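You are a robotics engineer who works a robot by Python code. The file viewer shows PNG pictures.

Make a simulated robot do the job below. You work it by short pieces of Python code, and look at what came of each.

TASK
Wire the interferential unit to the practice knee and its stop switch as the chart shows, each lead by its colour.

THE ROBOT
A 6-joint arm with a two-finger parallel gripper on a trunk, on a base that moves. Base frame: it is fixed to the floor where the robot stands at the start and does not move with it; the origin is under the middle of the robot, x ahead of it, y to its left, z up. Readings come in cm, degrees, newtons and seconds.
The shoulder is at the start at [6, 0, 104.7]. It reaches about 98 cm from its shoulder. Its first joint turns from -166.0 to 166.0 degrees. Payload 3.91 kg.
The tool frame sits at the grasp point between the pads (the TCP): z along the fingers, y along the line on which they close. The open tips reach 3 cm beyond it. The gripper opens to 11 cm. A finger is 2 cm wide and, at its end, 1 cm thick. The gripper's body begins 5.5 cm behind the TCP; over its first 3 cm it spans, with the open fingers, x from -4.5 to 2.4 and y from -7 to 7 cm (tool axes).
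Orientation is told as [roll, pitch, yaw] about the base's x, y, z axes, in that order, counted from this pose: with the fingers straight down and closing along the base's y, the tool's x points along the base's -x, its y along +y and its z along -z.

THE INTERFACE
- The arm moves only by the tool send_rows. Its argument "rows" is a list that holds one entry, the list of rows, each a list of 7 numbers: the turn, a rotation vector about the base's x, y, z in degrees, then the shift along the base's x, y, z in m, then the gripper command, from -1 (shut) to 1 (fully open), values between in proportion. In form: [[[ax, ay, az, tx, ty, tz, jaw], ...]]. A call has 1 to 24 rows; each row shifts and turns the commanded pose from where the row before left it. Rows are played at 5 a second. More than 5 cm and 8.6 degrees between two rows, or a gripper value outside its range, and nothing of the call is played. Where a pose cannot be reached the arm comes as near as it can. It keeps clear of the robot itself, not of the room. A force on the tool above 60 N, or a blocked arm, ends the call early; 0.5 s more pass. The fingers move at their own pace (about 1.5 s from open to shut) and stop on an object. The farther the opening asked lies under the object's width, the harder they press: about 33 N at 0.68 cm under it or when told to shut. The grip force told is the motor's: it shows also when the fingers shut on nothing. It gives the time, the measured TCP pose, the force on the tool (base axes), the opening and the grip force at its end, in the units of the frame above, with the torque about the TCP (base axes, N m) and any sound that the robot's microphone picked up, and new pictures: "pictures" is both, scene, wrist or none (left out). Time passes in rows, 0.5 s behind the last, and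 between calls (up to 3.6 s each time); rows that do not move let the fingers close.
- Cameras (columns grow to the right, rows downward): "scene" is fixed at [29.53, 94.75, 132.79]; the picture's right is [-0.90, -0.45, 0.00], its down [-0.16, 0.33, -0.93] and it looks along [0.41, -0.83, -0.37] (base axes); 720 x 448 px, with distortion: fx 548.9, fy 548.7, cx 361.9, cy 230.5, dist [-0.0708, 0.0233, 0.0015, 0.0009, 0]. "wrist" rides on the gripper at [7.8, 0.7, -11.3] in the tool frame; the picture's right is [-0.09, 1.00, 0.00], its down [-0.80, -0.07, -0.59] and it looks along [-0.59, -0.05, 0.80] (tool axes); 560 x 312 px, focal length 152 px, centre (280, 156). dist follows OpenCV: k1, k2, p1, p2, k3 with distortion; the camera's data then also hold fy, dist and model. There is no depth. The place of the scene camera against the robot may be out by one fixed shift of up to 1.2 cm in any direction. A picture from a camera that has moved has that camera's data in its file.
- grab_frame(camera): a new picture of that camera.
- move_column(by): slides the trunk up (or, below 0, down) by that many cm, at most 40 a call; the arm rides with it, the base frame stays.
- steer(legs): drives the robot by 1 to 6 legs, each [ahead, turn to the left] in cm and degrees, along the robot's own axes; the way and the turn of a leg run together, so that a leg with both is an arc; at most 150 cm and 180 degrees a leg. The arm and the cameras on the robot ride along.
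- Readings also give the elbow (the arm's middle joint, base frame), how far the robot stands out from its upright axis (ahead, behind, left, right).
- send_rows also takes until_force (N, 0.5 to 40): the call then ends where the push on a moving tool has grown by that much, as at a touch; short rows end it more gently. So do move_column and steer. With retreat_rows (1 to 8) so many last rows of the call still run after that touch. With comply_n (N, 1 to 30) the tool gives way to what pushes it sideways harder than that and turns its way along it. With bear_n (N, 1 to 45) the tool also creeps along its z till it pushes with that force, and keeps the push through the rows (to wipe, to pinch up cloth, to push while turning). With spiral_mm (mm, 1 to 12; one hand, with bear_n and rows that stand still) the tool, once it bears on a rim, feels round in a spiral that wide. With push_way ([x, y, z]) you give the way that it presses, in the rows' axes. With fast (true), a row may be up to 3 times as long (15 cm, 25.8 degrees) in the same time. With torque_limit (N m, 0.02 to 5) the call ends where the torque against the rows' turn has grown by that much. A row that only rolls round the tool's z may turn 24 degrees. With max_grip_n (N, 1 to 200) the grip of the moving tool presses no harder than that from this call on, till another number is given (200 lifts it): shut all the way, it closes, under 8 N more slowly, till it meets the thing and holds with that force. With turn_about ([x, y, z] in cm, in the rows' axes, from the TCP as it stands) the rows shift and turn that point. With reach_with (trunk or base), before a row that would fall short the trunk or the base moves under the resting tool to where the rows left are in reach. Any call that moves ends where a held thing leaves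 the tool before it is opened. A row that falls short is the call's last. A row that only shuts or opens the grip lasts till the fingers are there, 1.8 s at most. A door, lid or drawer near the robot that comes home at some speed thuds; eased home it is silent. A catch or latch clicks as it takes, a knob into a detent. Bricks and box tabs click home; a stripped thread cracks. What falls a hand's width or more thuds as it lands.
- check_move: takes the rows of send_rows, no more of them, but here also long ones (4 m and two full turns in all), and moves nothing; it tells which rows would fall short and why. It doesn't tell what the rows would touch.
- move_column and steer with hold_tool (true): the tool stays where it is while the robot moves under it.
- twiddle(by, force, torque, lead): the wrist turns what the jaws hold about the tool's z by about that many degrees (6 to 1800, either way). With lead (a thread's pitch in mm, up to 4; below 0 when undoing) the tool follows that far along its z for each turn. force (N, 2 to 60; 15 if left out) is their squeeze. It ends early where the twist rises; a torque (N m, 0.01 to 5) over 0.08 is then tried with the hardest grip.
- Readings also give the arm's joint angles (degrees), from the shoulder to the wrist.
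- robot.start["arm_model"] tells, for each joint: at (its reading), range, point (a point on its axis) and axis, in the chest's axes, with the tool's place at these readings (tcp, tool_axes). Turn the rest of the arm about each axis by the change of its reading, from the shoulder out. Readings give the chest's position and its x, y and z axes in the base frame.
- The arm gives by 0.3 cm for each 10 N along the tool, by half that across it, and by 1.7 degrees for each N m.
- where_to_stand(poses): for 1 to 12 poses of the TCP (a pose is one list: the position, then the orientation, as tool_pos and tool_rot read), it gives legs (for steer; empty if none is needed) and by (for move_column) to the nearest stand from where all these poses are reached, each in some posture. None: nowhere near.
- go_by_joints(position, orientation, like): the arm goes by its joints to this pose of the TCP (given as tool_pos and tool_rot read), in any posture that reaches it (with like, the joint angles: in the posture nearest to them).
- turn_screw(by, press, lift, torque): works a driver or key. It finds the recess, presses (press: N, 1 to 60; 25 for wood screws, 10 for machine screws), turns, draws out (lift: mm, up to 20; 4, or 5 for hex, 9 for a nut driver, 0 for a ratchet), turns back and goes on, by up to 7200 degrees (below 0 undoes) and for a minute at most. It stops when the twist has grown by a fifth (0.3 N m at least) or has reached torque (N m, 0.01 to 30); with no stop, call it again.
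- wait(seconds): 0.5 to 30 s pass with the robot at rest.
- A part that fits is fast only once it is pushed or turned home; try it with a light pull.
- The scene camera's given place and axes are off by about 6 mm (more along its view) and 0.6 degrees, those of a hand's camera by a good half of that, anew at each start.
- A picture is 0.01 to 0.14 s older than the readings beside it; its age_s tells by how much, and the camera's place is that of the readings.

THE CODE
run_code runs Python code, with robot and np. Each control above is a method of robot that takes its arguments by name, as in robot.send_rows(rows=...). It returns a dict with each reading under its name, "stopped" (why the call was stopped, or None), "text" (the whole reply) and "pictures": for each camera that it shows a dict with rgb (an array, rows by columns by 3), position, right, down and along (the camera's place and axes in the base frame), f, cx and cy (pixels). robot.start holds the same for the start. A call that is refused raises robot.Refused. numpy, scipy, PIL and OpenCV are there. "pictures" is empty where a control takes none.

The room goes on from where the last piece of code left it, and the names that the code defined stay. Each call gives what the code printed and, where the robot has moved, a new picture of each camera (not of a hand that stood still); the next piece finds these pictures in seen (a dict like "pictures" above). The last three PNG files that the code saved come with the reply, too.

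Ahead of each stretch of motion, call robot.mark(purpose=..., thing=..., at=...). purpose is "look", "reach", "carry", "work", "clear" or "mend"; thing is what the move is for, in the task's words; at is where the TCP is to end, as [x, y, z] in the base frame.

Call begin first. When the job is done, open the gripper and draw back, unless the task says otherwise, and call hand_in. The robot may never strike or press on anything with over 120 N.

Request:
begin()

```text
The code runs in /workdir/runs/start0.
clock: 0.0
tool_pos: [42.95, -2.09, 116.76]
tool_rot: [0.0, 0.0, 0.0]
contact_force: [-0.2, 0.2, -1.2]
moment: [0.05, 0.02, 0.02]
opening: 11.01
grip_force: 0.1
joint angles: [3.1, -4.6, 0.0, 112.3, 0.0, 72.3, -3.1]
elbow: [6.74, 0.01, 144.73]
trunk travel left (down, up): [-47.2, 13.8]
robot x, y, heading: [0.21, -0.18, -0.1]
stands out: [47.4, 26.0, 26.3, 26.3]
chest position: [0.03, 0.07, 104.71]
chest axes: [[1.0, 0.0, 0.0], [0.0, 1.0, 0.0], [0.0, 0.0, 1.0]]
at 0 s; pictures: scene, wrist
```

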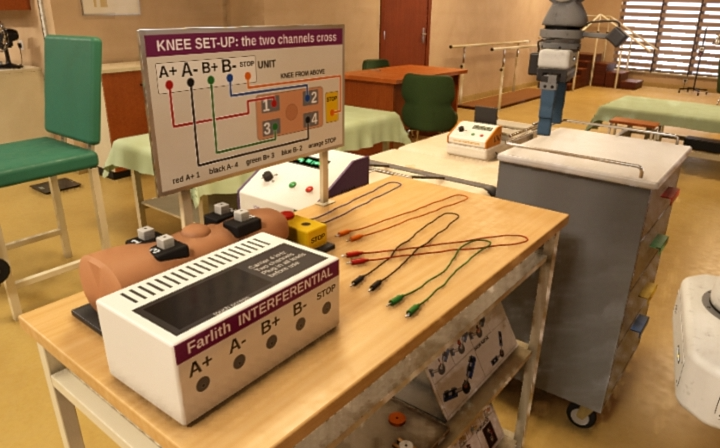

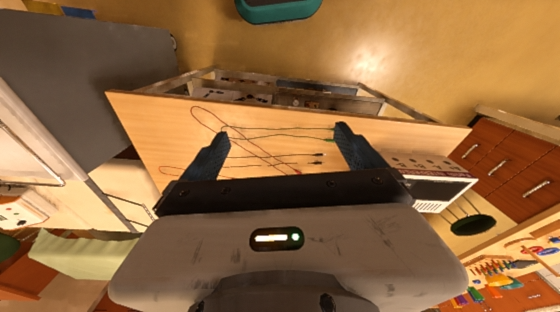

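```python
from PIL import Image
import cv2, json
s=robot.start
for k,v in s.items():
    if k!='pictures': print(k, v)
for c,p in s['pictures'].items():
    print(c,{k:v for k,v in p.items() if k!='rgb'})
def crop(p,box,sc,name):
    im=Image.fromarray(p['rgb'] if isinstance(p,dict) else p).crop(box)
    im=im.resize((int(im.width*sc),int(im.height*sc)),Image.BICUBIC); im.save(name)
S0=s['pictures']['scene'];W0=s['pictures']['wrist']
crop(S0,(130,15,360,205),5,'a.png')
crop(S0,(280,165,580,345),4,'b.png')
crop(S0,(60,180,360,440),4,'c.png')
```

```text
stopped None
text clock: 0.0
tool_pos: [42.95, -2.09, 116.76]
tool_rot: [0.0, 0.0, 0.0]
contact_force: [-0.2, 0.2, -1.2]
moment: [0.05, 0.02, 0.02]
opening: 11.01
grip_force: 0.1
joint angles: [3.1, -4.6, 0.0, 112.3, 0.0, 72.3, -3.1]
elbow: [6.74, 0.01, 144.73]
trunk travel left (down, up): [-47.2, 13.8]
robot x, y, heading: [0.21, -0.18, -0.1]
stands out: [47.4, 26.0, 26.3, 26.3]
chest position: [0.03, 0.07, 104.71]
chest axes: [[1.0, 0.0, 0.0], [0.0, 1.0, 0.0], [0.0, 0.0, 1.0]]
clock 0.0
tool_pos [42.95, -2.09, 116.76]
tool_rot [0.0, 0.0, 0.0]
contact_force [-0.2, 0.2, -1.2]
moment [0.05, 0.02, 0.02]
opening 11.01
grip_force 0.1
joint angles [3.1, -4.6, 0.0, 112.3, 0.0, 72.3, -3.1]
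elbow [6.74, 0.01, 144.73]
trunk travel left (down, up) [-47.2, 13.8]
robot x, y, heading [0.21, -0.18, -0.1]
stands out [47.4, 26.0, 26.3, 26.3]
chest position [0.03, 0.07, 104.71]
chest axes [[1.0, 0.0, 0.0], [0.0, 1.0, 0.0], [0.0, 0.0, 1.0]]
arm_model {'at': [3.1, -4.63, 0.0, 112.28, -0.01, 72.35, -3.09], 'range': [[-164.0, 164.0], [-84.0, 118.0], [0.0, 0.0], [2.0, 147.0], [-164.0, 164.0], [-115.0, 115.0], [-172.0, 172.0]], 'point': [[6.0, 0.0, -15.98], [6.0, 0.0, 0.02], [5.03, 0.05, 11.98], [6.53, -0.03, 40.19], [18.94, -0.7, 40.2], [42.88, -2.0, 32.58], [42.88, -2.0, 25.58]], 'axis': [[0.0, 0.0, -1.0], [0.0541, 0.9985, 0.0], [0.0, 0.0, 0.0], [0.0541, 0.9985, 0.0], [0.9515, -0.0515, -0.3031], [0.054, 0.9985, -0.0001], [0.0001, -0.0001, -1.0]], 'slides': [False, False, False, False, False, False, False], 'tcp': [42.89, -2.0, 12.08], 'tool_axes': [[-1.0, 0.0001, -0.0001], [0.0001, 1.0, -0.0001], [0.0001, -0.0001, -1.0]]}
scene {'position': array([ 29.53,  94.75, 132.79]), 'right': array([-0.8952, -0.4457,  0.    ]), 'down': array([-0.1645,  0.3304, -0.9294]), 'along': array([ 0.4142, -0.832 , -0.3691]), 'f': 548.9, 'cx': 361.9, 'cy': 230.5, 'fy': 548.7, 'dist': array([-0.0708,  0.0233,  0.0015,  0.0009,  0.    ]), 'model': 'radial', 'age_s': 0.075}
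wrist {'position': array([ 34.96,  -1.43, 128.13]), 'right': array([ 0.0879,  0.9961, -0.0013]), 'down': array([ 0.7988, -0.0697,  0.5975]), 'along': array([ 0.5951, -0.0536, -0.8019]), 'f': 152.3, 'cx': 280.0, 'cy': 156.0, 'age_s': 0.034}
at 0 s; pictures: a.png, b.png, c.png
```

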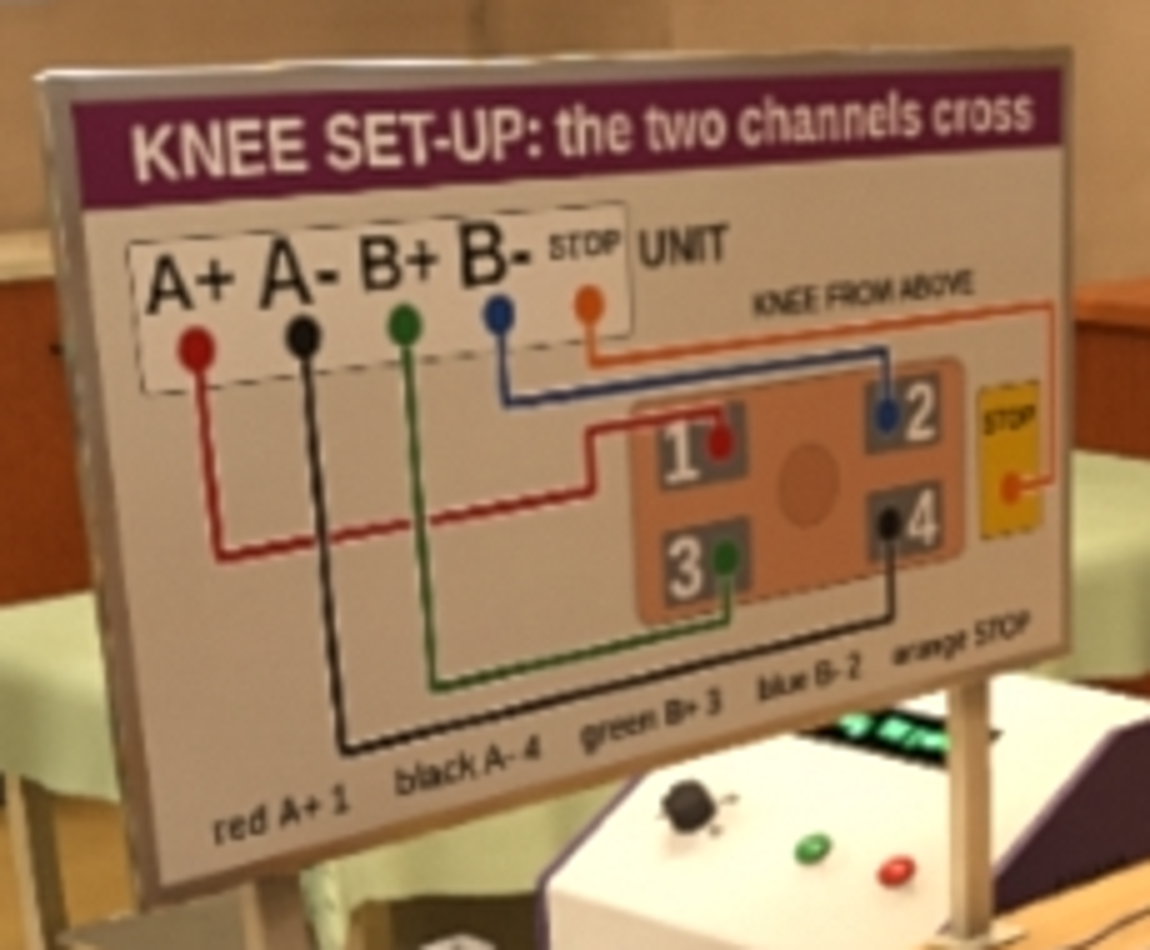

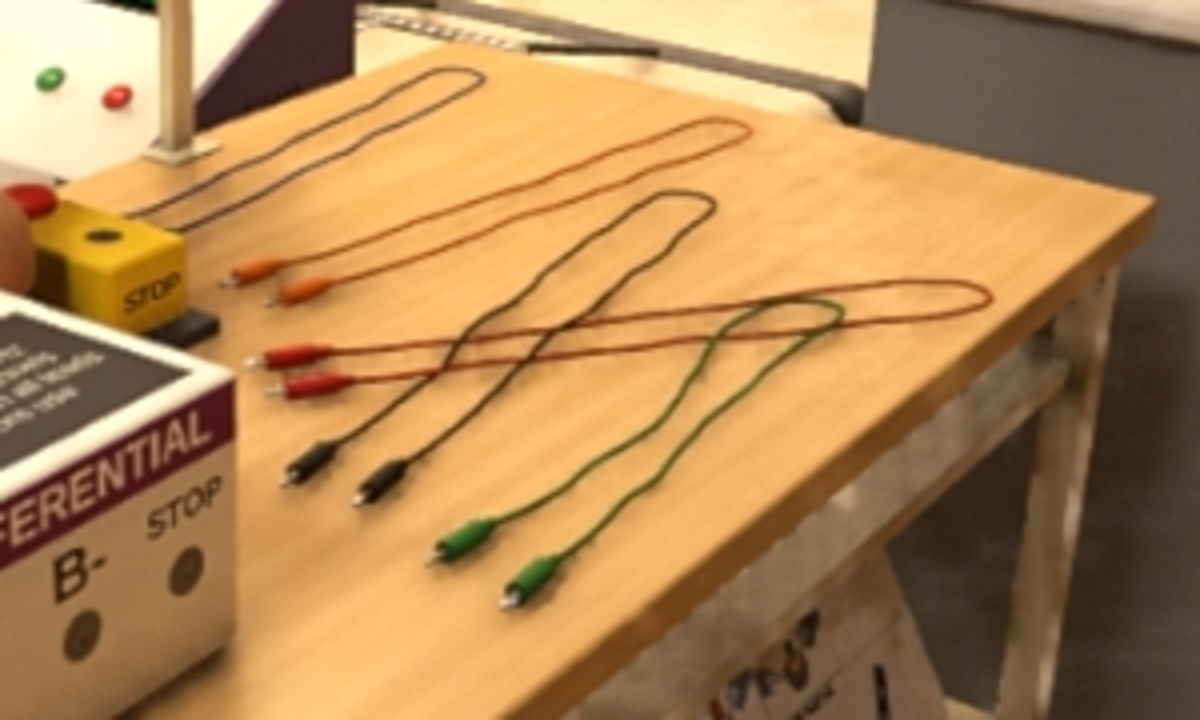

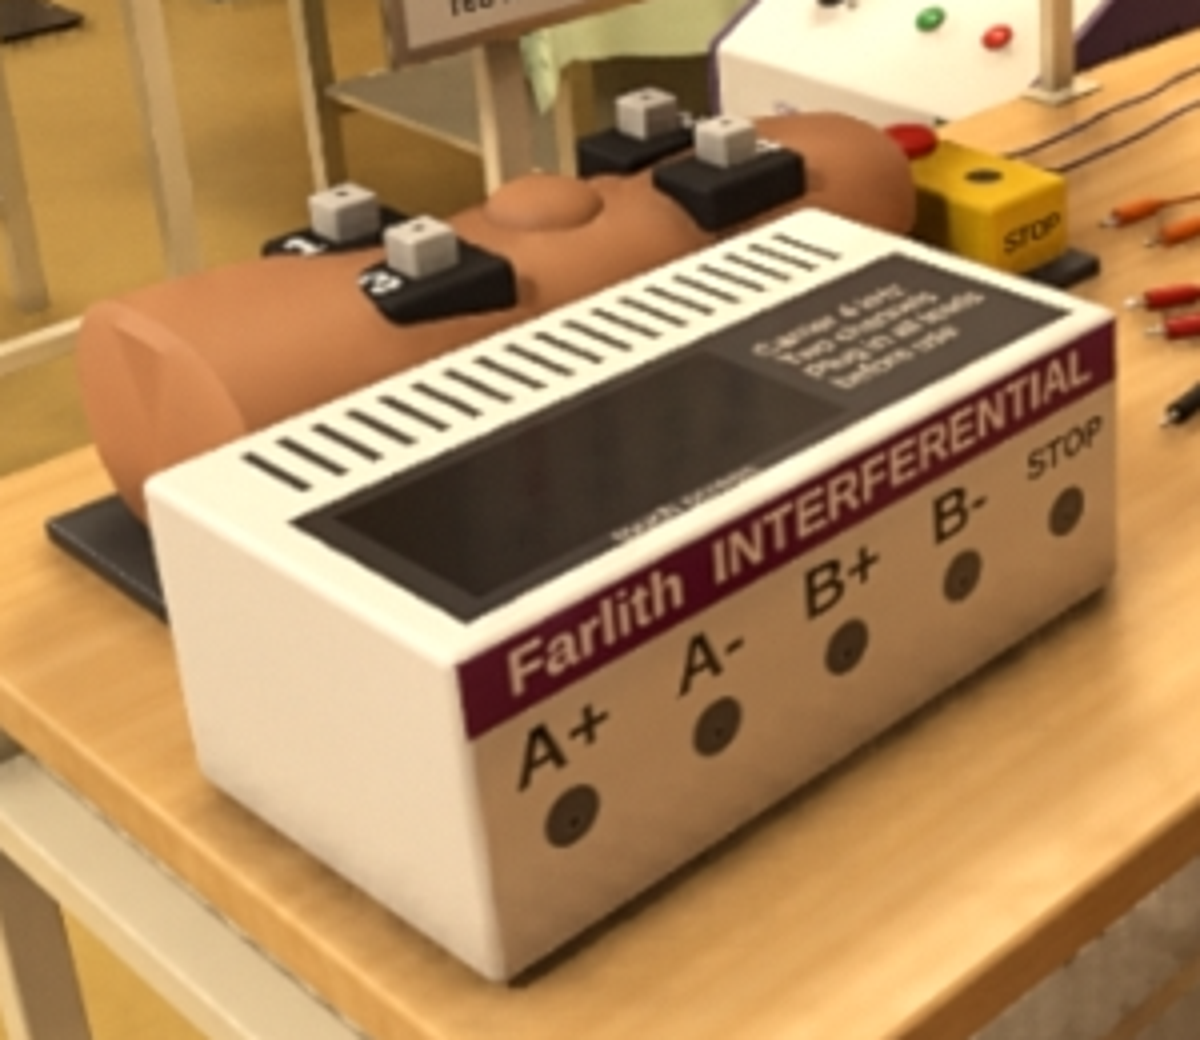

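```python
def grab(cam,n=1):
    ims=[]
    for i in range(n):
        r=robot.grab_frame(camera=cam); p=r['pictures'][cam]; ims.append(p['rgb'].astype(np.float32))
    p=dict(p); p['rgb']=np.clip(np.mean(ims,0)+.5,0,255).astype(np.uint8); p['clock']=r.get('clock'); return p
r=robot.grab_frame(camera='scene'); print(r.keys(), r['text'])
SA=grab('scene',4); WA=grab('wrist',4)
print(SA['clock'],WA['clock'])
crop(WA,(90,60,490,240),3.5,'a.png')
crop(SA,(0,0,720,448),2,'b.png')
```

```text
dict_keys(['stopped', 'text', 'taken', 'pictures']) taken
None None
at 0 s; pictures: a.png, b.png
```

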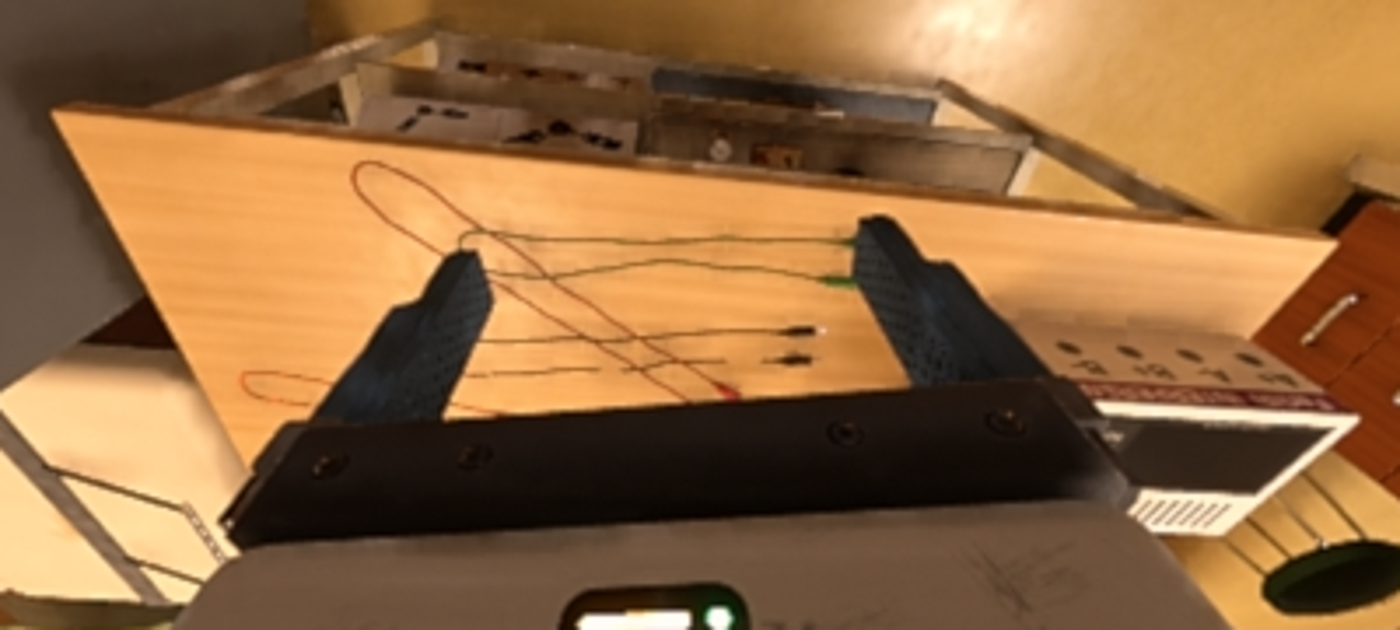

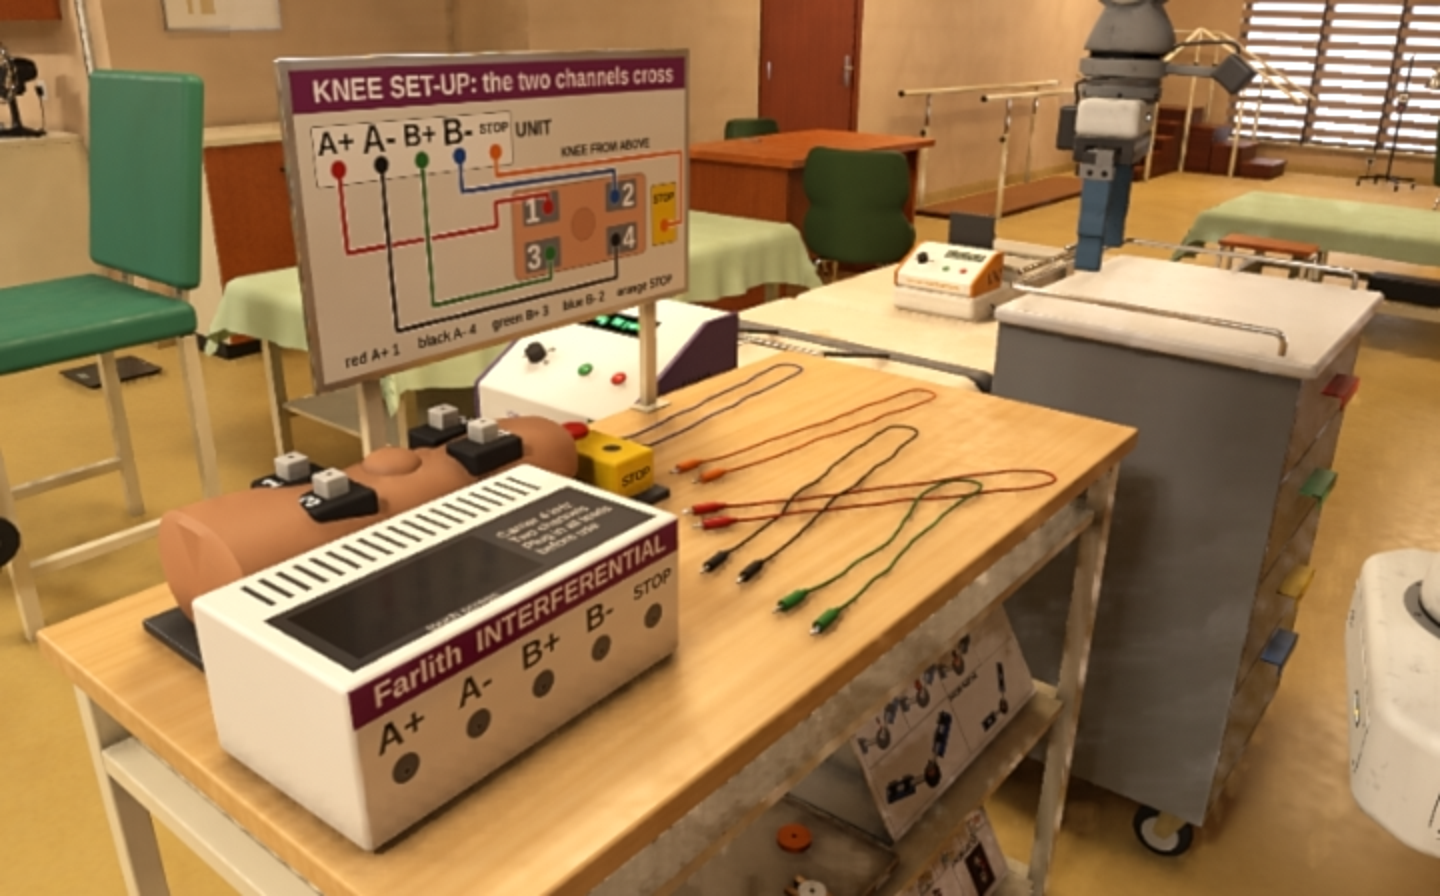

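```python
def ray(p,uv):
    u,v=uv
    if 'dist' in p:
        K=np.array([[p['f'],0,p['cx']],[0,p['fy'],p['cy']],[0,0,1]])
        x,y=cv2.undistortPoints(np.array([[[u,v]]],float),K,np.array(p['dist']))[0,0]
    else: x,y=(u-p['cx'])/p['f'],(v-p['cy'])/p['f']
    d=np.array(p['right'])*x+np.array(p['down'])*y+np.array(p['along'])
    return np.array(p['position'],float),d/np.linalg.norm(d)
def proj(p,X):
    X=np.asarray(X,float); d=X-np.array(p['position'])
    z=d@np.array(p['along']); x=d@np.array(p['right'])/z; y=d@np.array(p['down'])/z
    if 'dist' in p:
        k1,k2,p1,p2,k3=p['dist']; r2=x*x+y*y; k=1+k1*r2+k2*r2*r2
        x,y=x*k+2*p1*x*y+p2*(r2+2*x*x), y*k+p1*(r2+2*y*y)+2*p2*x*y
    return np.stack([p['cx']+p['f']*x,p['cy']+p.get('fy',p['f'])*y],-1)
def tri(*obs):
    A=np.zeros((3,3));b=np.zeros(3);R=[ray(p,uv) for p,uv in obs]
    for o,d in R:
        M=np.eye(3)-np.outer(d,d);A+=M;b+=M@o
    X=np.linalg.solve(A,b)
    return X.round(2),[round(float(np.linalg.norm(np.cross(X-o,d))),2) for o,d in R]
def onz(p,uv,z):
    o,d=ray(p,uv); return o+d*(z-o[2])/d[2]
np.set_printoptions(precision=2,suppress=True)
w=lambda a,b:(90+a/3.5,60+b/3.5)
for n,a,b in [('corner',w(52,110),(568.7,214.7)),('blk near',w(803,331),(375.2,285.5)),('blk far',w(795,360),(357.8,280.3)),('grn far',w(838,281),(396,300)),('A+',w(1248,358),(203,383.8)),('A-',w(1189,355),(239.2,361.4)),('B+',w(1130,351),(271.5,341.7)),('B-',w(1069,347),(300.5,323.8)),('unit top corner',w(1360,416),(174,346)),('red near',w(727,391),(358,261.3))]:
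    print(n,tri((WA,a),(SA,b)))
```

```text
corner (array([ 41.2 , -50.85,  83.58]), [0.33, 0.33])
blk near (array([68.69,  9.81, 84.08]), [0.36, 0.36])
blk far (array([72.67,  9.25, 83.98]), [0.42, 0.42])
grn far (array([63.08, 12.83, 83.85]), [0.32, 0.32])
A+ (array([73.06, 52.22, 88.18]), [0.69, 0.69])
A- (array([72.  , 46.16, 88.26]), [0.62, 0.62])
B+ (array([70.88, 40.16, 88.32]), [0.57, 0.57])
B- (array([69.78, 34.1 , 88.36]), [0.54, 0.54])
unit top corner (array([73.63, 55.51, 95.7 ]), [0.64, 0.64])
red near (array([76.36,  1.87, 84.21]), [0.44, 0.44])
at 0 s; pictures: none, as the robot has not moved
```

```python
def top(p,z,x0,x1,y0,y1,sc,name,grid=5):
    xs=x1-(np.arange(int((x1-x0)*sc))+.5)/sc; ys=y1-(np.arange(int((y1-y0)*sc))+.5)/sc
    X,Y=np.meshgrid(xs,ys,indexing='ij'); P=np.stack([X,Y,np.full_like(X,z)],-1)
    uv=(proj(p,P)-.5).astype(np.float32)
    im=cv2.remap(p['rgb'],uv[...,0],uv[...,1],cv2.INTER_CUBIC)
    ov=im.copy()
    if grid:
        for x in np.arange(np.ceil(x0/grid)*grid,x1,grid):
            r=int((x1-x)*sc); cv2.line(ov,(0,r),(im.shape[1],r),(0,0,255),1); cv2.putText(im,'%g'%x,(2,r-2),0,.45,(0,0,255),1);cv2.putText(ov,'%g'%x,(2,r-2),0,.45,(0,0,255),1)
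        for y in np.arange(np.ceil(y0/grid)*grid,y1,grid):
            c=int((y1-y)*sc); cv2.line(ov,(c,0),(c,im.shape[0]),(0,0,255),1); cv2.putText(im,'%g'%y,(c+2,12),0,.45,(0,0,255),1);cv2.putText(ov,'%g'%y,(c+2,12),0,.45,(0,0,255),1)
    im=cv2.addWeighted(im,.75,ov,.25,0)
    if name: Image.fromarray(im).save(name)
    return im
top(SA,83.6,35,115,-65,70,10,'a.png')
for n,uv in dict(c1=(568.7,214.7),c2=(392,176),c3=(19,316),ub1=(185,425),ub2=(338.5,325),ub3=(110.5,374),kb1=(72,313),kb2=(334.5,247),post=(324.5,203),e=(300,448)).items(): print(n,onz(SA,uv,83.4))
for n,uv in dict(t1=(174,346),t2=(338.7,258.5),t3=(96.5,301),t4=(262,232)).items(): print(n,onz(SA,uv,95.5))
for z in (93,95,97):
  for n,uv in dict(k1=(145.7,228),k3=(165.3,237),k2=(221.7,203.7),k4=(241.5,210.7)).items(): print(z,n,onz(SA,uv,z))
print(onz(SA,(305.7,224),88.5))
```

```text
c1 [ 40.9  -51.32  83.4 ]
c2 [ 97.62 -64.01  83.4 ]
c3 [121.49  47.69  83.4 ]
ub1 [75.05 54.91 83.4 ]
ub2 [69.09 24.22 83.4 ]
ub3 [92.71 51.8  83.4 ]
kb1 [113.76  42.49  83.4 ]
kb2 [86.   -4.74 83.4 ]
post [103.58 -30.56  83.4 ]
e [59.55 51.51 83.4 ]
t1 [74.88 54.78 95.5 ]
t2 [69.25 23.46 95.5 ]
t3 [92.92 51.43 95.5 ]
t4 [87.45 19.51 95.5 ]
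93 k1 [113.76  23.16  93.  ]
93 k3 [106.6   24.92  93.  ]
93 k2 [109.79   4.46  93.  ]
93 k4 [102.78   6.26  93.  ]
95 k1 [109.53  26.76  95.  ]
95 k3 [102.73  28.43  95.  ]
95 k2 [105.75   9.    95.  ]
95 k4 [99.1  10.71 95.  ]
97 k1 [105.29  30.36  97.  ]
97 k3 [98.85 31.94 97.  ]
97 k2 [101.72  13.54  97.  ]
97 k4 [95.42 15.15 97.  ]
[92.35 -3.   88.5 ]
at 0 s; pictures: a.png
```

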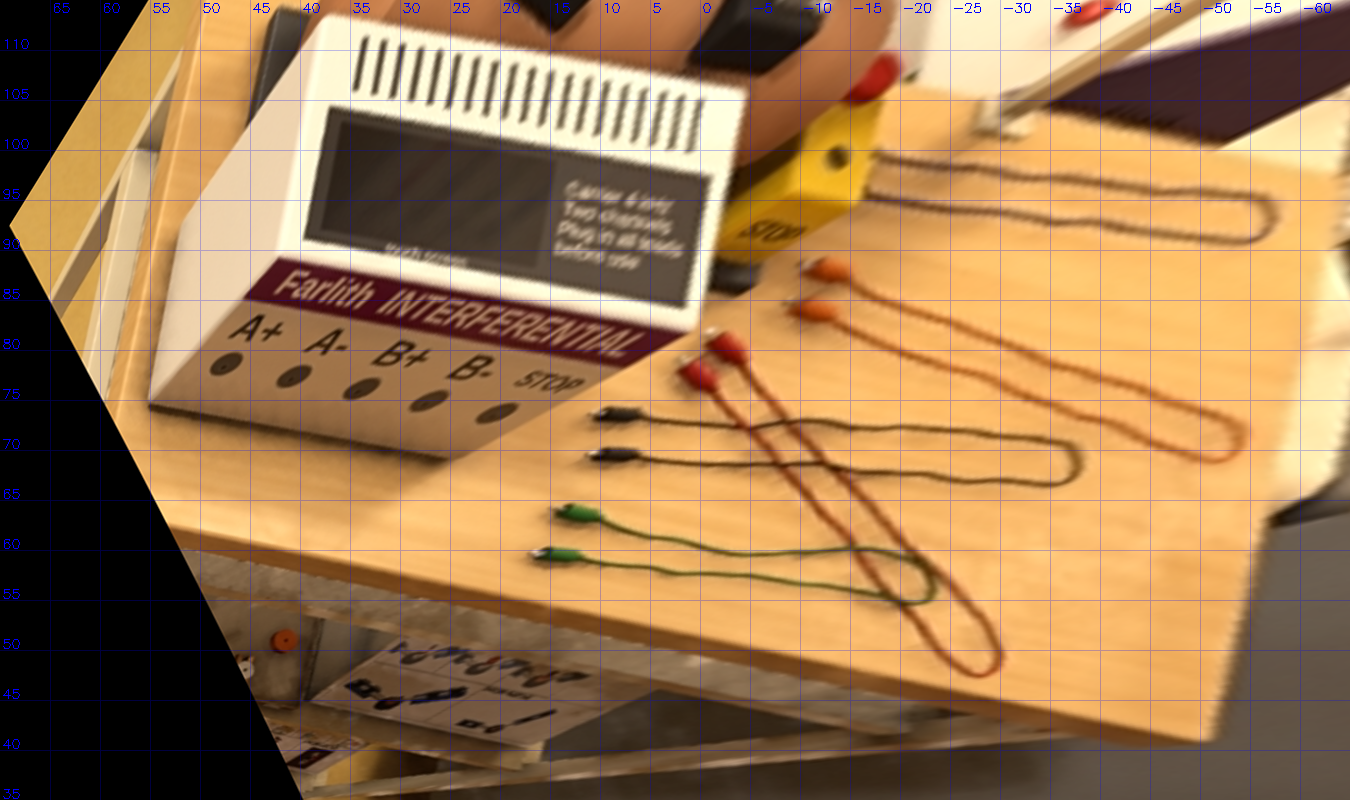

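```python
from scipy.spatial.transform import Rotation as Rot, Slerp
from scipy.optimize import least_squares
AM=s['arm_model']
R0=np.diag([-1.,1,-1])
def Rof(rpy): return Rot.from_euler('xyz',rpy,degrees=True).as_matrix()@R0
def rpyof(R): return Rot.from_matrix(R@R0).as_euler('xyz',degrees=True)
def fk(q):
    R=np.eye(3);t=np.zeros(3);pts=[]
    for i in range(7):
        ax=np.array(AM['axis'][i]);p=np.array(AM['point'][i]);pts.append(R@p+t)
        if i==2: continue
        Ri=Rot.from_rotvec(ax/np.linalg.norm(ax)*np.radians(q[i]-AM['at'][i])).as_matrix()
        t=R@(p-Ri@p)+t;R=R@Ri
    return R@np.array(AM['tcp'])+t,R@R0,np.array(pts)
IDX=[0,1,3,4,5,6]
def ik(P,R,base,q0):
    Rb=Rot.from_euler('z',base[2],degrees=True).as_matrix();Pc=Rb.T@(np.array(P)-[base[0],base[1],base[3]]);Rc=Rb.T@R
    def f(x):
        q=np.zeros(7);q[IDX]=x;p,r,_=fk(q)
        return np.r_[p-Pc,20*Rot.from_matrix(r@Rc.T).as_rotvec()]
    o=least_squares(f,np.array(q0,float)[IDX]);q=np.zeros(7);q[IDX]=o.x
    return q,np.linalg.norm(o.fun)
def hd(a): return np.array([np.cos(np.radians(a)),np.sin(np.radians(a)),0])
DN=np.array([0,0,-1.])
def RB(p,d,a):
    # p: pin direction, d: plug's 'table side' direction; pin on the side away from the camera
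    sa,ca=np.sin(np.radians(a)),np.cos(np.radians(a))
    z=sa*p+ca*d;x=-ca*p+sa*d
    return np.stack([x,np.cross(z,x),z],1)
for base in [(20.9,-2,-11,104.7),(19,-1.8,-11,104.7)]:
  print(base)
  for n,X,h,a in [('g1',(59.5,14,84),88,20),('g1',(59.5,14,84),88,40),('g2',(63.5,12,84),80,40),('r',(77,0,84),50,40),('bl',(95.5,-14,84),82,40),('bl2',(99.5,-15,84),82,20)]:
    R=RB(hd(h),DN,a);print(n,*ik(np.array(X)-R[:,2]*2.5,R,base,[0,30,0,100,0,60,-90]))
  for n,X in [('A+',(72,52,88.2)),('ST',(67,28,88.2))]:
    R=RB(hd(-10.3),DN,20);print(n,*ik(np.array(X)-R[:,2]*2.5,R,base,[-30,30,0,100,0,60,30]))
  for n,X in [('k1',(105.3,30.4,99)),('k3',(98.9,32,99)),('k2',(101.7,13.5,99)),('k4',(95.4,15,99)),('st',(92,-2,91))]:
    for h in (-15,-35,-55):
      R=RB(DN,hd(h),40);print(n,h,*ik(np.array(X)-R[:,2]*2.5,R,base,[-30,50,0,60,-40,50,-90]))
print(proj(SA,WA['position']),proj(SA,s['tool_pos']))
crop(SA,(520,0,640,145),7,'a.png')
crop(SA,(340,215,540,300),7,'b.png')
crop(WA,(160,105,400,200),6,'c.png')
```

```text
(20.9, -2, -11, 104.7)
g1 [ -26.96   23.44    0.    139.67   62.14   21.59 -131.34] 3.688572414600883e-13
g1 [ -15.2    29.6     0.    141.83   85.93   39.84 -166.63] 1.6331681972288246e-10
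g2 [ -11.98   30.51    0.    138.77   87.99   39.16 -163.19] 6.124452843154109e-11
r [   0.37   34.85    0.    126.23   94.37   34.46 -149.81] 2.8659484993376574e-13
bl [   9.93   65.43    0.     56.42   40.77   73.62 -120.35] 4.766085874479172e-11
bl2 [   4.34   68.3     0.     43.78   20.93   71.78 -104.62] 7.189226817031298e-10
A+ [-67.48  53.06   0.    68.16 -23.2   52.97  79.94] 1.77123309377858e-14
ST [-56.08  27.92   0.   117.91 -37.5   27.56  87.93] 1.8148972315200224e-09
k1 -15 [ -42.78   58.7     0.     50.32  -51.96   45.13 -103.58] 8.063033228039657e-14
k1 -35 [ -45.22   77.98    0.     11.23  -48.     73.76 -104.3 ] 0.4943445449532151
k1 -55 [-46.01  78.44   0.    11.23 -50.75  80.7  -90.18] 4.667578735883099
k3 -15 [-46.77  50.47   0.    66.61 -59.34  43.61 -91.09] 1.871987923207097e-14
k3 -35 [-49.11  60.95   0.    45.82 -53.05  66.51 -87.36] 4.869999416471483e-11
k3 -55 [-49.7   78.04   0.    11.23 -50.25  89.67 -88.18] 1.778035777154743
k2 -15 [-31.11  41.5    0.    83.96 -70.03  27.95 -88.04] 9.35780494469798e-14
k2 -35 [-34.85  47.71   0.    72.01 -61.1   48.49 -83.03] 3.842475268286021e-12
k2 -55 [-36.61  57.68   0.    52.36 -53.41  70.26 -79.96] 1.6206857002047065e-08
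k4 -15 [-34.74  35.02   0.    96.18 -79.34  29.19 -74.88] 1.5783883972089783e-10
k4 -35 [-38.53  40.79   0.    85.32 -65.41  48.37 -73.53] 6.643151140876076e-09
k4 -55 [-40.1   48.97   0.    69.55 -55.32  67.91 -70.6 ] 2.1011685700761777e-14
st -15 [ -17.74   34.91    0.    113.59 -133.67   23.08  -29.57] 9.764169756165929e-15
st -35 [-23.48  38.08   0.   106.8  -95.43  34.55 -48.38] 1.0366063344448175e-08
st -55 [-26.77  43.27   0.    95.78 -72.31  49.39 -54.59] 4.686190841961535e-14
(19, -1.8, -11, 104.7)
g1 [ -25.81   24.71    0.    136.72   57.89   22.74 -127.94] 1.804486231614784e-14
g1 [ -14.63   30.52    0.    138.75   82.82   40.15 -163.29] 2.284359648829547e-13
g2 [ -11.61   31.53    0.    135.62   85.01   39.36 -159.82] 8.620377752551457e-14
r [   0.13   36.14    0.    122.86   91.54   34.27 -146.12] 2.0037402740442222e-14
bl [   9.55   69.07    0.     48.66   40.18   76.53 -117.32] 1.4249814821072707e-09
bl2 [   4.11   74.18    0.     31.54   20.33   77.65 -102.08] 2.1648600670010756e-12
A+ [-66.07  54.48   0.    65.29 -22.67  53.84  77.84] 5.1640527155952564e-14
ST [-54.28  29.1    0.   115.64 -36.17  27.82  84.75] 3.4234646051461175e-11
k1 -15 [ -41.87   62.37    0.     42.97  -48.94   46.81 -108.31] 4.744104426330092e-13
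k1 -35 [ -44.22   78.19    0.     11.23  -48.02   70.81 -104.77] 1.5288547986352035
k1 -55 [-45.09  78.6    0.    11.23 -50.91  77.87 -90.6 ] 5.679255853198815
k3 -15 [-45.72  52.88   0.    61.88 -57.22  44.03 -94.67] 1.6174134627730158e-14
k3 -35 [-48.09  64.76   0.    38.14 -51.78  68.09 -91.34] 1.874046018799539e-09
k3 -55 [-48.75  78.15   0.    11.23 -50.42  86.93 -88.7 ] 2.7280406442647975
k2 -15 [-30.35  43.79   0.    79.58 -66.38  28.14 -92.66] 2.320012935090021e-14
k2 -35 [-34.05  50.28   0.    66.98 -59.31  49.09 -86.32] 9.44633915323291e-14
k2 -55 [-35.83  61.44   0.    44.85 -52.47  71.94 -83.6 ] 3.2007062722005524e-14
k4 -15 [-33.81  36.99   0.    92.49 -76.66  28.85 -78.64] 2.6137837576013128e-11
k4 -35 [-37.57  42.88   0.    81.33 -64.14  48.47 -76.28] 9.638198165303718e-10
k4 -55 [-39.18  51.49   0.    64.61 -54.77  68.62 -73.24] 9.850864592670767e-15
st -15 [ -17.26   36.58    0.    109.99 -131.03   21.6   -32.85] 3.0465121151561734e-14
st -35 [-22.83  39.81   0.   103.11 -93.13  34.02 -51.8 ] 1.0975908327062156e-13
st -55 [-26.09  45.17   0.    91.78 -70.99  49.62 -57.41] 2.196099614265335e-14
[605.37  49.4 ] [545.74 116.78]
at 0 s; pictures: a.png, b.png, c.png
```

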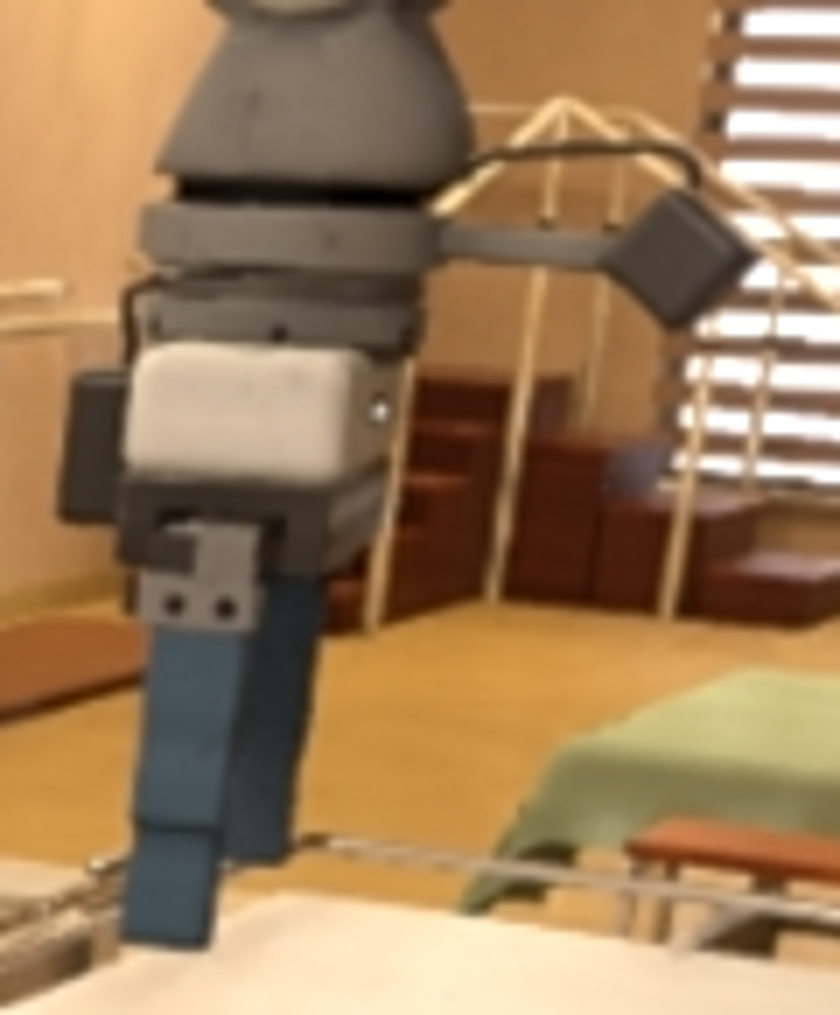

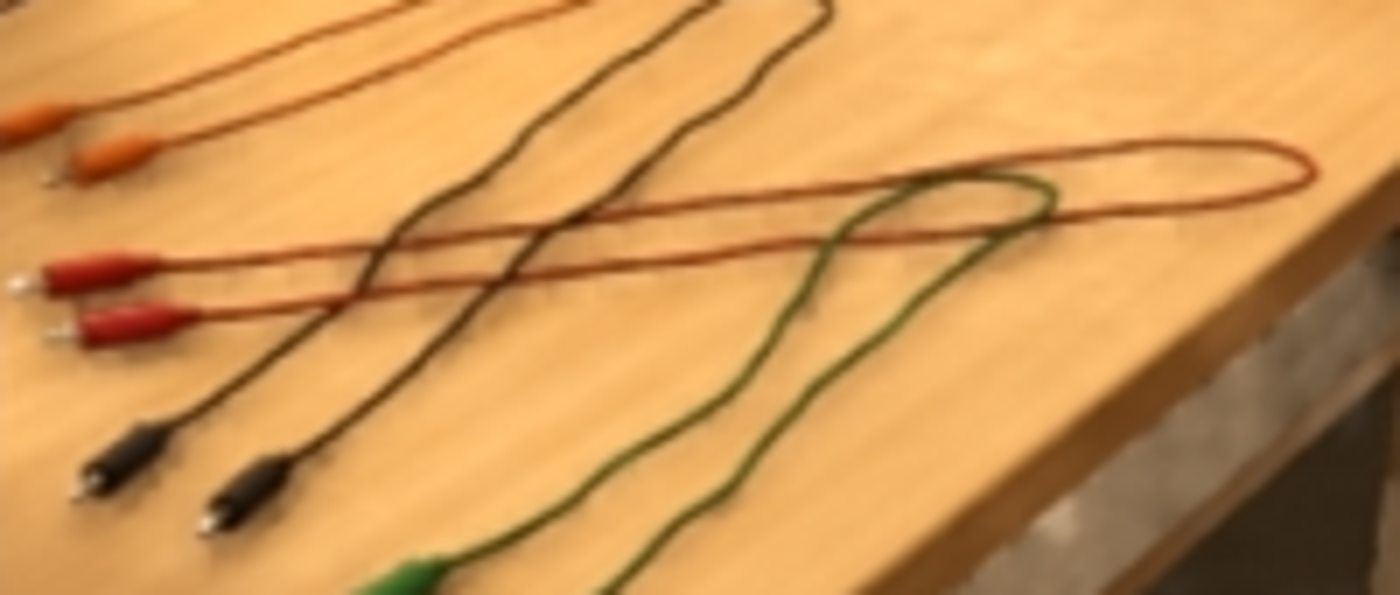

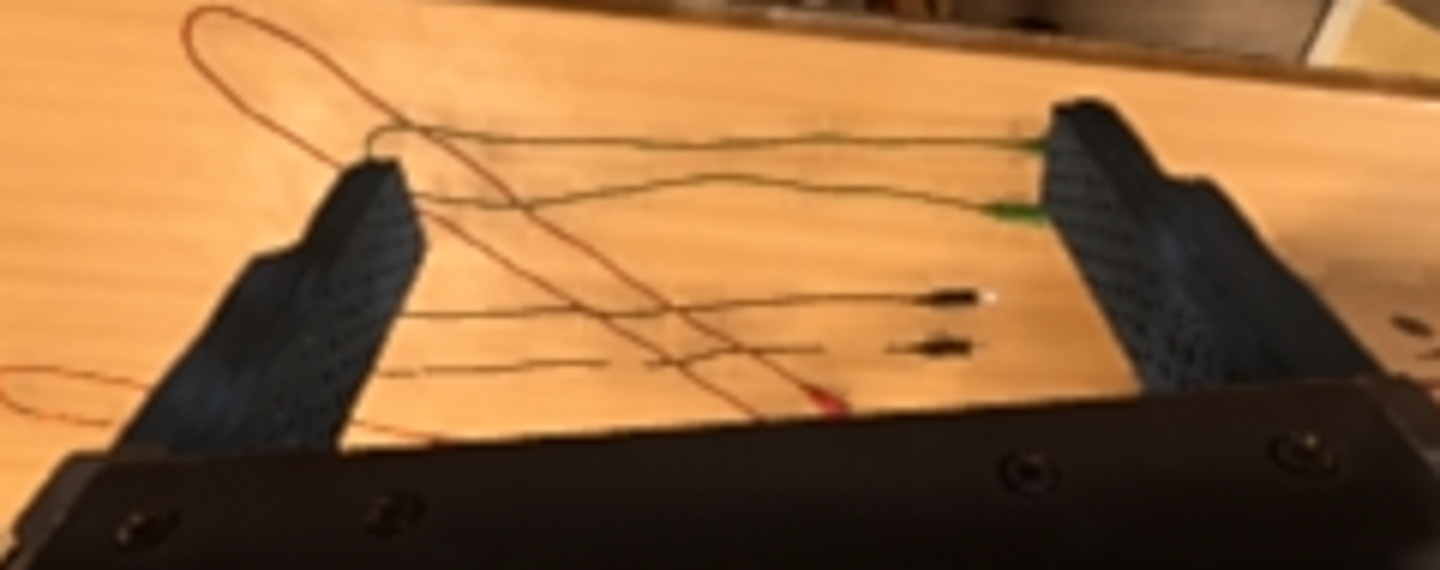

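```python
from scipy.interpolate import PchipInterpolator, CubicSpline
from scipy.spatial.transform import RotationSpline
def dense(wps,n=200):
    P=np.array([w[0] for w in wps],float);Rs=Rot.from_matrix(np.array([w[1] for w in wps]))
    d=np.maximum(np.linalg.norm(np.diff(P,axis=0),axis=1),np.degrees((Rs[1:]*Rs[:-1].inv()).magnitude())*.4)+1e-3
    t=np.r_[0,np.cumsum(d)];tt=np.linspace(0,t[-1],n)
    Q=Rs.as_quat()
    for i in range(1,len(Q)):
        if Q[i]@Q[i-1]<0:Q[i]*=-1
    return PchipInterpolator(t,P)(tt),Rot.from_quat(PchipInterpolator(t,Q)(tt)),t,tt
def simq(wps,base,q0,n=40):
    P,Rs,_,_=dense(wps,n);q=np.array(q0,float);out=[];e=[]
    for p,r in zip(P,Rs.as_matrix()):
        q,er=ik(p,r,base,q);out.append(q);e.append(er)
    return np.array(out),max(e)
for zc in (104.7,98,92):
    base=(19.9,-1.9,-11,zc);print(zc)
    Ra=RB(hd(88),DN,15);Rb=RB(hd(-10.3),DN,15)
    Q,e=simq([(np.array([59.5,14,84])-Ra[:,2]*2.5,Ra),(np.array([59.5,16,90])-Ra[:,2]*2.5,Ra),(np.array([65,41,88.3])-Rb[:,2]*2.5,Rb)],base,[0,30,0,100,0,60,-90])
    print(' unit',Q.min(0),Q.max(0),np.abs(np.diff(Q,axis=0)).max(),e)
    Ra=RB(hd(80),DN,40);Rb=RB(DN,hd(-15),40)
    Q,e=simq([(np.array([63.5,12,84])-Ra[:,2]*2.5,Ra),(np.array([64,12,92])-Ra[:,2]*2.5,Ra),(np.array([99,32,104])-Rb[:,2]*2.5,Rb)],base,[0,30,0,100,0,60,-90])
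    print(' knee',Q.min(0),Q.max(0),np.abs(np.diff(Q,axis=0)).max(),e, np.degrees(Rot.from_matrix(Rb@Ra.T).magnitude()))
```

```text
104.7
 unit [ -64.53   15.24    0.     97.71  -21.3    19.33 -113.17] [-29.32  37.55   0.   137.06  45.88  39.97  79.61] 8.968360081401922 6.129590980780587e-09
 knee [ -46.17   13.97    0.     61.06  -53.6    38.84 -161.41] [-11.78  49.16   0.   137.26  86.42  46.96 -91.62] 5.576286681201208 1.6166124208336739e-09 117.1564738791105
98
 unit [-64.53   6.81   0.    95.35 -18.4   28.96 -95.91] [-29.32  31.99   0.   135.54  30.09  47.43  75.73] 7.6858957594121815 1.2300009413380407e-09
 knee [ -46.17    7.03    0.     54.91  -48.01   41.16 -144.69] [-11.78  46.85   0.   137.04  73.61  52.42 -95.11] 4.794763218476515 1.844671825776836e-09 117.1564738791105
92
 unit [-64.53   0.93   0.    91.76 -16.55  38.49 -87.36] [-29.31  27.98   0.   132.48  22.95  54.69  72.79] 7.076775281812173 4.543375307062014e-10
 knee [ -46.17    1.77    0.     46.28  -43.57   45.06 -130.37] [-11.78  46.51   0.   135.19  63.12  59.64 -95.18] 5.1214483545086225 6.135173741052751e-09 117.1564738791105
at 0 s; pictures: none, as the robot has not moved
```

```python
LOG=[]
def show(r):
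    global last
    last=r
    print({k:r.get(k) for k in ('stopped','clock','tool_pos','tool_rot','contact_force','moment','opening','grip_force','joint angles')})
    extra=[l for l in r['text'].split('\n') if not any(l.startswith(k) for k in ('clock','tool_pos','tool_rot','contact_force','moment','opening','grip_force','joint angles','elbow','trunk travel','robot x','stands out','chest'))]
    if extra: print(extra)
def snap(name,n=4):
    W=grab('wrist',n);S=grab('scene',n)
    W['tp']=np.array(last['tool_pos']);W['tR']=Rof(last['tool_rot']);W['open']=last['opening']
    V[name]=W;VS[name]=S;return W,S
V={};VS={}
WA['tp']=np.array(s['tool_pos']);WA['tR']=Rof(s['tool_rot']);WA['open']=11.01;V['0']=WA;VS['0']=SA
robot.mark(purpose='reach',thing='green lead',at=[62,-12,111])
r=robot.steer(legs=[[20,-11]]);show(r);print(r['robot x, y, heading'])
if not r['stopped']:
    r=robot.move_column(by=-6);show(r);print(r['text'])
W,S=snap('1');crop(W,(0,0,560,312),2.5,'a.png')
```

```text
{'stopped': None, 'clock': 2.1, 'tool_pos': [61.92, -11.94, 116.83], 'tool_rot': [0.0, 0.0, -11.6], 'contact_force': [0.2, 0.8, -0.1], 'moment': [0.03, 0.01, 0.02], 'opening': 11.01, 'grip_force': 0.0, 'joint angles': [3.1, -4.7, 0.0, 112.3, 0.0, 72.4, -3.1]}
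[20.04, -1.17, -11.7]
{'stopped': None, 'clock': 3.4, 'tool_pos': [61.73, -11.92, 110.82], 'tool_rot': [0.0, 0.0, -11.6], 'contact_force': [0.0, 0.3, 0.7], 'moment': [0.0, -0.02, 0.0], 'opening': 11.01, 'grip_force': 0.1, 'joint angles': [3.1, -4.7, 0.0, 112.2, 0.0, 72.6, -3.1]}
clock: 3.4
tool_pos: [61.73, -11.92, 110.82]
tool_rot: [0.0, 0.0, -11.6]
contact_force: [0.0, 0.3, 0.7]
moment: [0.0, -0.02, 0.0]
opening: 11.01
grip_force: 0.1
joint angles: [3.1, -4.7, 0.0, 112.2, 0.0, 72.6, -3.1]
elbow: [26.54, -2.61, 138.82]
trunk travel left (down, up): [-41.2, 19.8]
robot x, y, heading: [20.04, -1.16, -11.7]
stands out: [47.4, 26.0, 26.3, 26.3]
chest position: [20.13, -1.28, 98.69]
chest axes: [[0.98, -0.1991, -0.0001], [0.1991, 0.98, 0.0], [0.0001, 0.0, 1.0]]
at 3 s; pictures: scene, wrist, a.png
```

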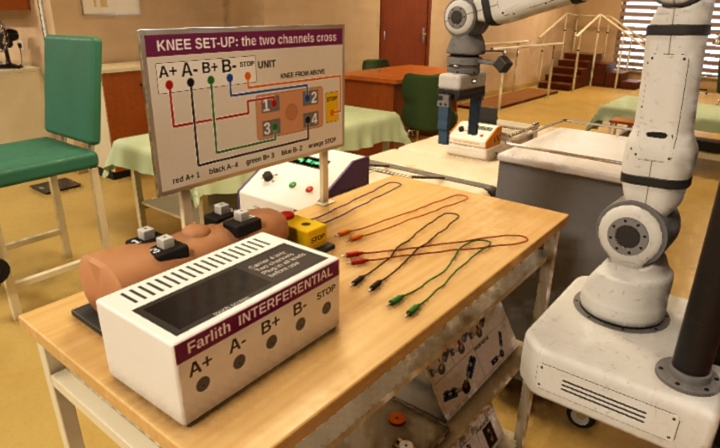

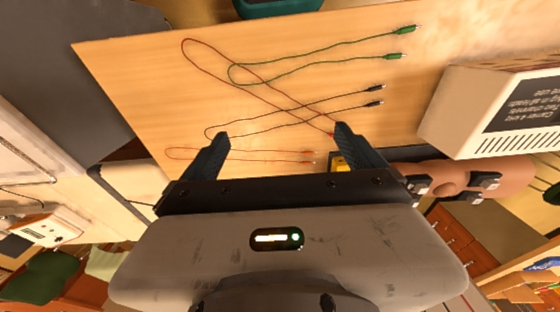

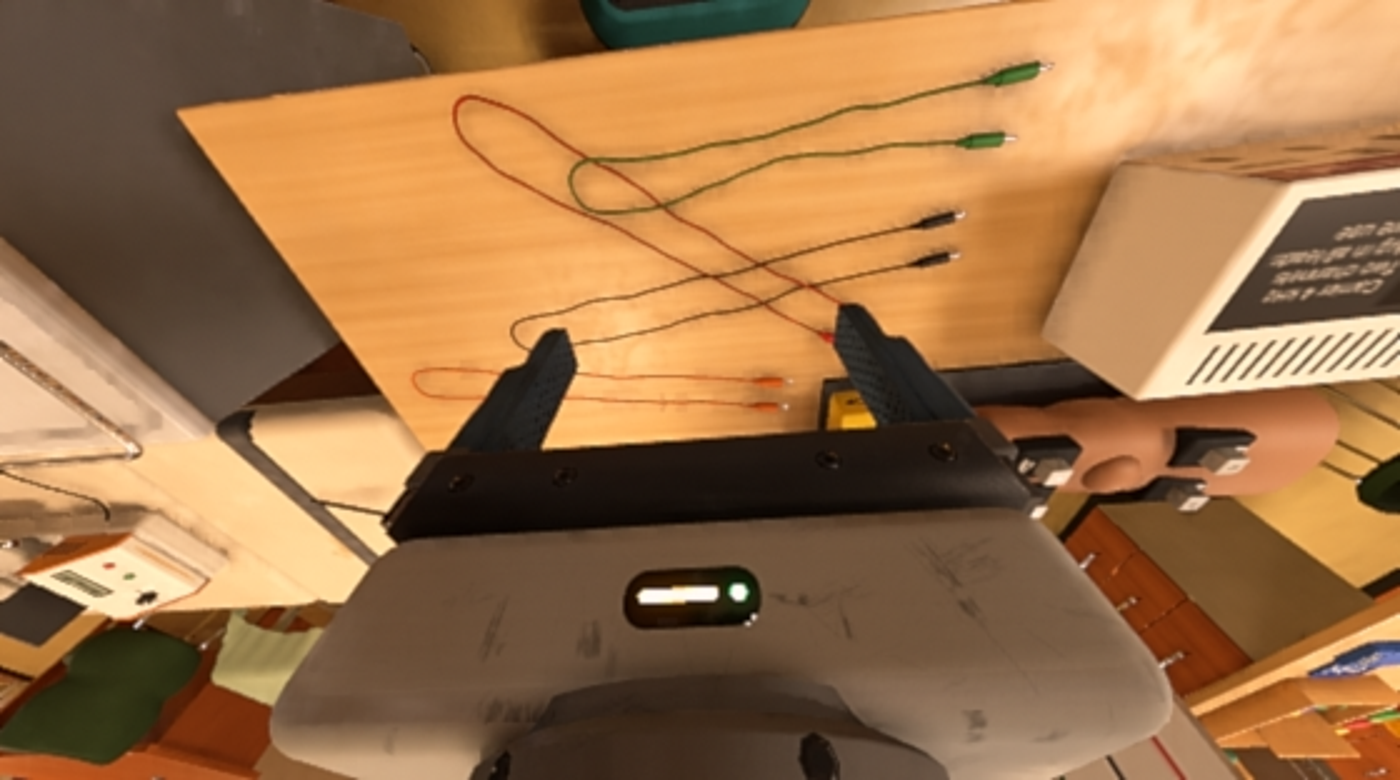

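```python
np.set_printoptions(precision=3,suppress=True,linewidth=150)
def camR(p): return np.stack([p['right'],p['down'],p['along']],1)
for k,W in V.items():
    print(k,W['position'],W['tR'].T@(W['position']-W['tp']));print((W['tR'].T@camR(W)).round(4).tolist())
print(seen['wrist']['position'],[robot.grab_frame(camera='wrist')['pictures']['wrist']['position'] for i in range(3)])
from PIL import ImageDraw
def tiles(items,name,half=12,sc=14,cols=4):
    # items: (pic,(u,v),label[,marks]); continuous pixel coords (pixel i spans i..i+1)
    T=2*half*sc;rows=(len(items)+cols-1)//cols
    out=Image.new('RGB',(min(cols,len(items))*(T+6),rows*(T+6)),'white')
    for i,it in enumerate(items):
        p,(u,v),lab=it[:3];u0=int(round(u))-half;v0=int(round(v))-half
        im=Image.fromarray(p['rgb']).crop((u0,v0,u0+2*half,v0+2*half)).resize((T,T),Image.BICUBIC);d=ImageDraw.Draw(im)
        for j in range(2*half):
            L=10 if (u0+j)%5==0 else 4;d.line([(j*sc,0),(j*sc,L)],fill='cyan');d.line([(j*sc,T),(j*sc,T-L)],fill='cyan')
            if (u0+j)%5==0:d.text((j*sc-8,11),str(u0+j),fill='cyan')
            L=10 if (v0+j)%5==0 else 4;d.line([(0,j*sc),(L,j*sc)],fill='cyan');d.line([(T,j*sc),(T-L,j*sc)],fill='cyan')
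            if (v0+j)%5==0:d.text((12,j*sc-5),str(v0+j),fill='cyan')
        for a in range(2*half):
            for b in range(2*half):
                if (u0+a)%5==0 and (v0+b)%5==0:d.point((a*sc,b*sc),fill='cyan')
        for m in (it[3] if len(it)>3 else [(u,v)]):
            x,y=(m[0]-u0)*sc,(m[1]-v0)*sc;d.line([(x-4,y),(x+4,y)],fill='magenta');d.line([(x,y-4),(x,y+4)],fill='magenta')
        d.text((T-130,T-24),'%s %.1f,%.1f'%(lab,u,v),fill='blue')
        out.paste(im,((i%cols)*(T+6),(i//cols)*(T+6)))
    out.save(name)
W=V['1'];S=VS['1']
tiles([(W,(408,29),'g1'),(W,(396,56),'g2'),(W,(376,88),'k1'),(W,(374,104),'k2'),(S,(413,311),'g1'),(S,(395,301),'g2'),(S,(375,286),'k1'),(S,(357,281),'k2'),(W,(477,201),'s1'),(W,(493,186),'s3'),(W,(423,191),'s4'),(W,(415,204),'s2')],'a.png',half=15,sc=12)
tiles([(S,uv,n) for n,uv in dict(s1=(145.7,228),s3=(165.3,237),s2=(221.7,203.7),s4=(241.5,210.7),Ap=(203,383.8),Am=(239.2,361.4),Bp=(271.5,341.7),Bm=(300.5,323.8),St=(326.5,307.7),sw=(305.7,224)).items()],'b.png',half=10,sc=18)
```

```text
0 [ 34.96  -1.43 128.13] [  7.99   0.66 -11.37]
[[-0.0879, -0.7988, -0.5951], [0.9961, -0.0697, -0.0536], [0.0013, -0.5975, 0.8019]]
1 [ 54.23  -9.68 122.2 ] [  7.797   0.686 -11.38 ]
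[[-0.0869, -0.8019, -0.5911], [0.9962, -0.0695, -0.0521], [0.0008, -0.5933, 0.805]]
[ 54.23  -9.68 122.2 ] [array([ 54.23,  -9.68, 122.2 ]), array([ 54.23,  -9.68, 122.2 ]), array([ 54.23,  -9.68, 122.2 ])]
at 3 s; pictures: a.png, b.png
```

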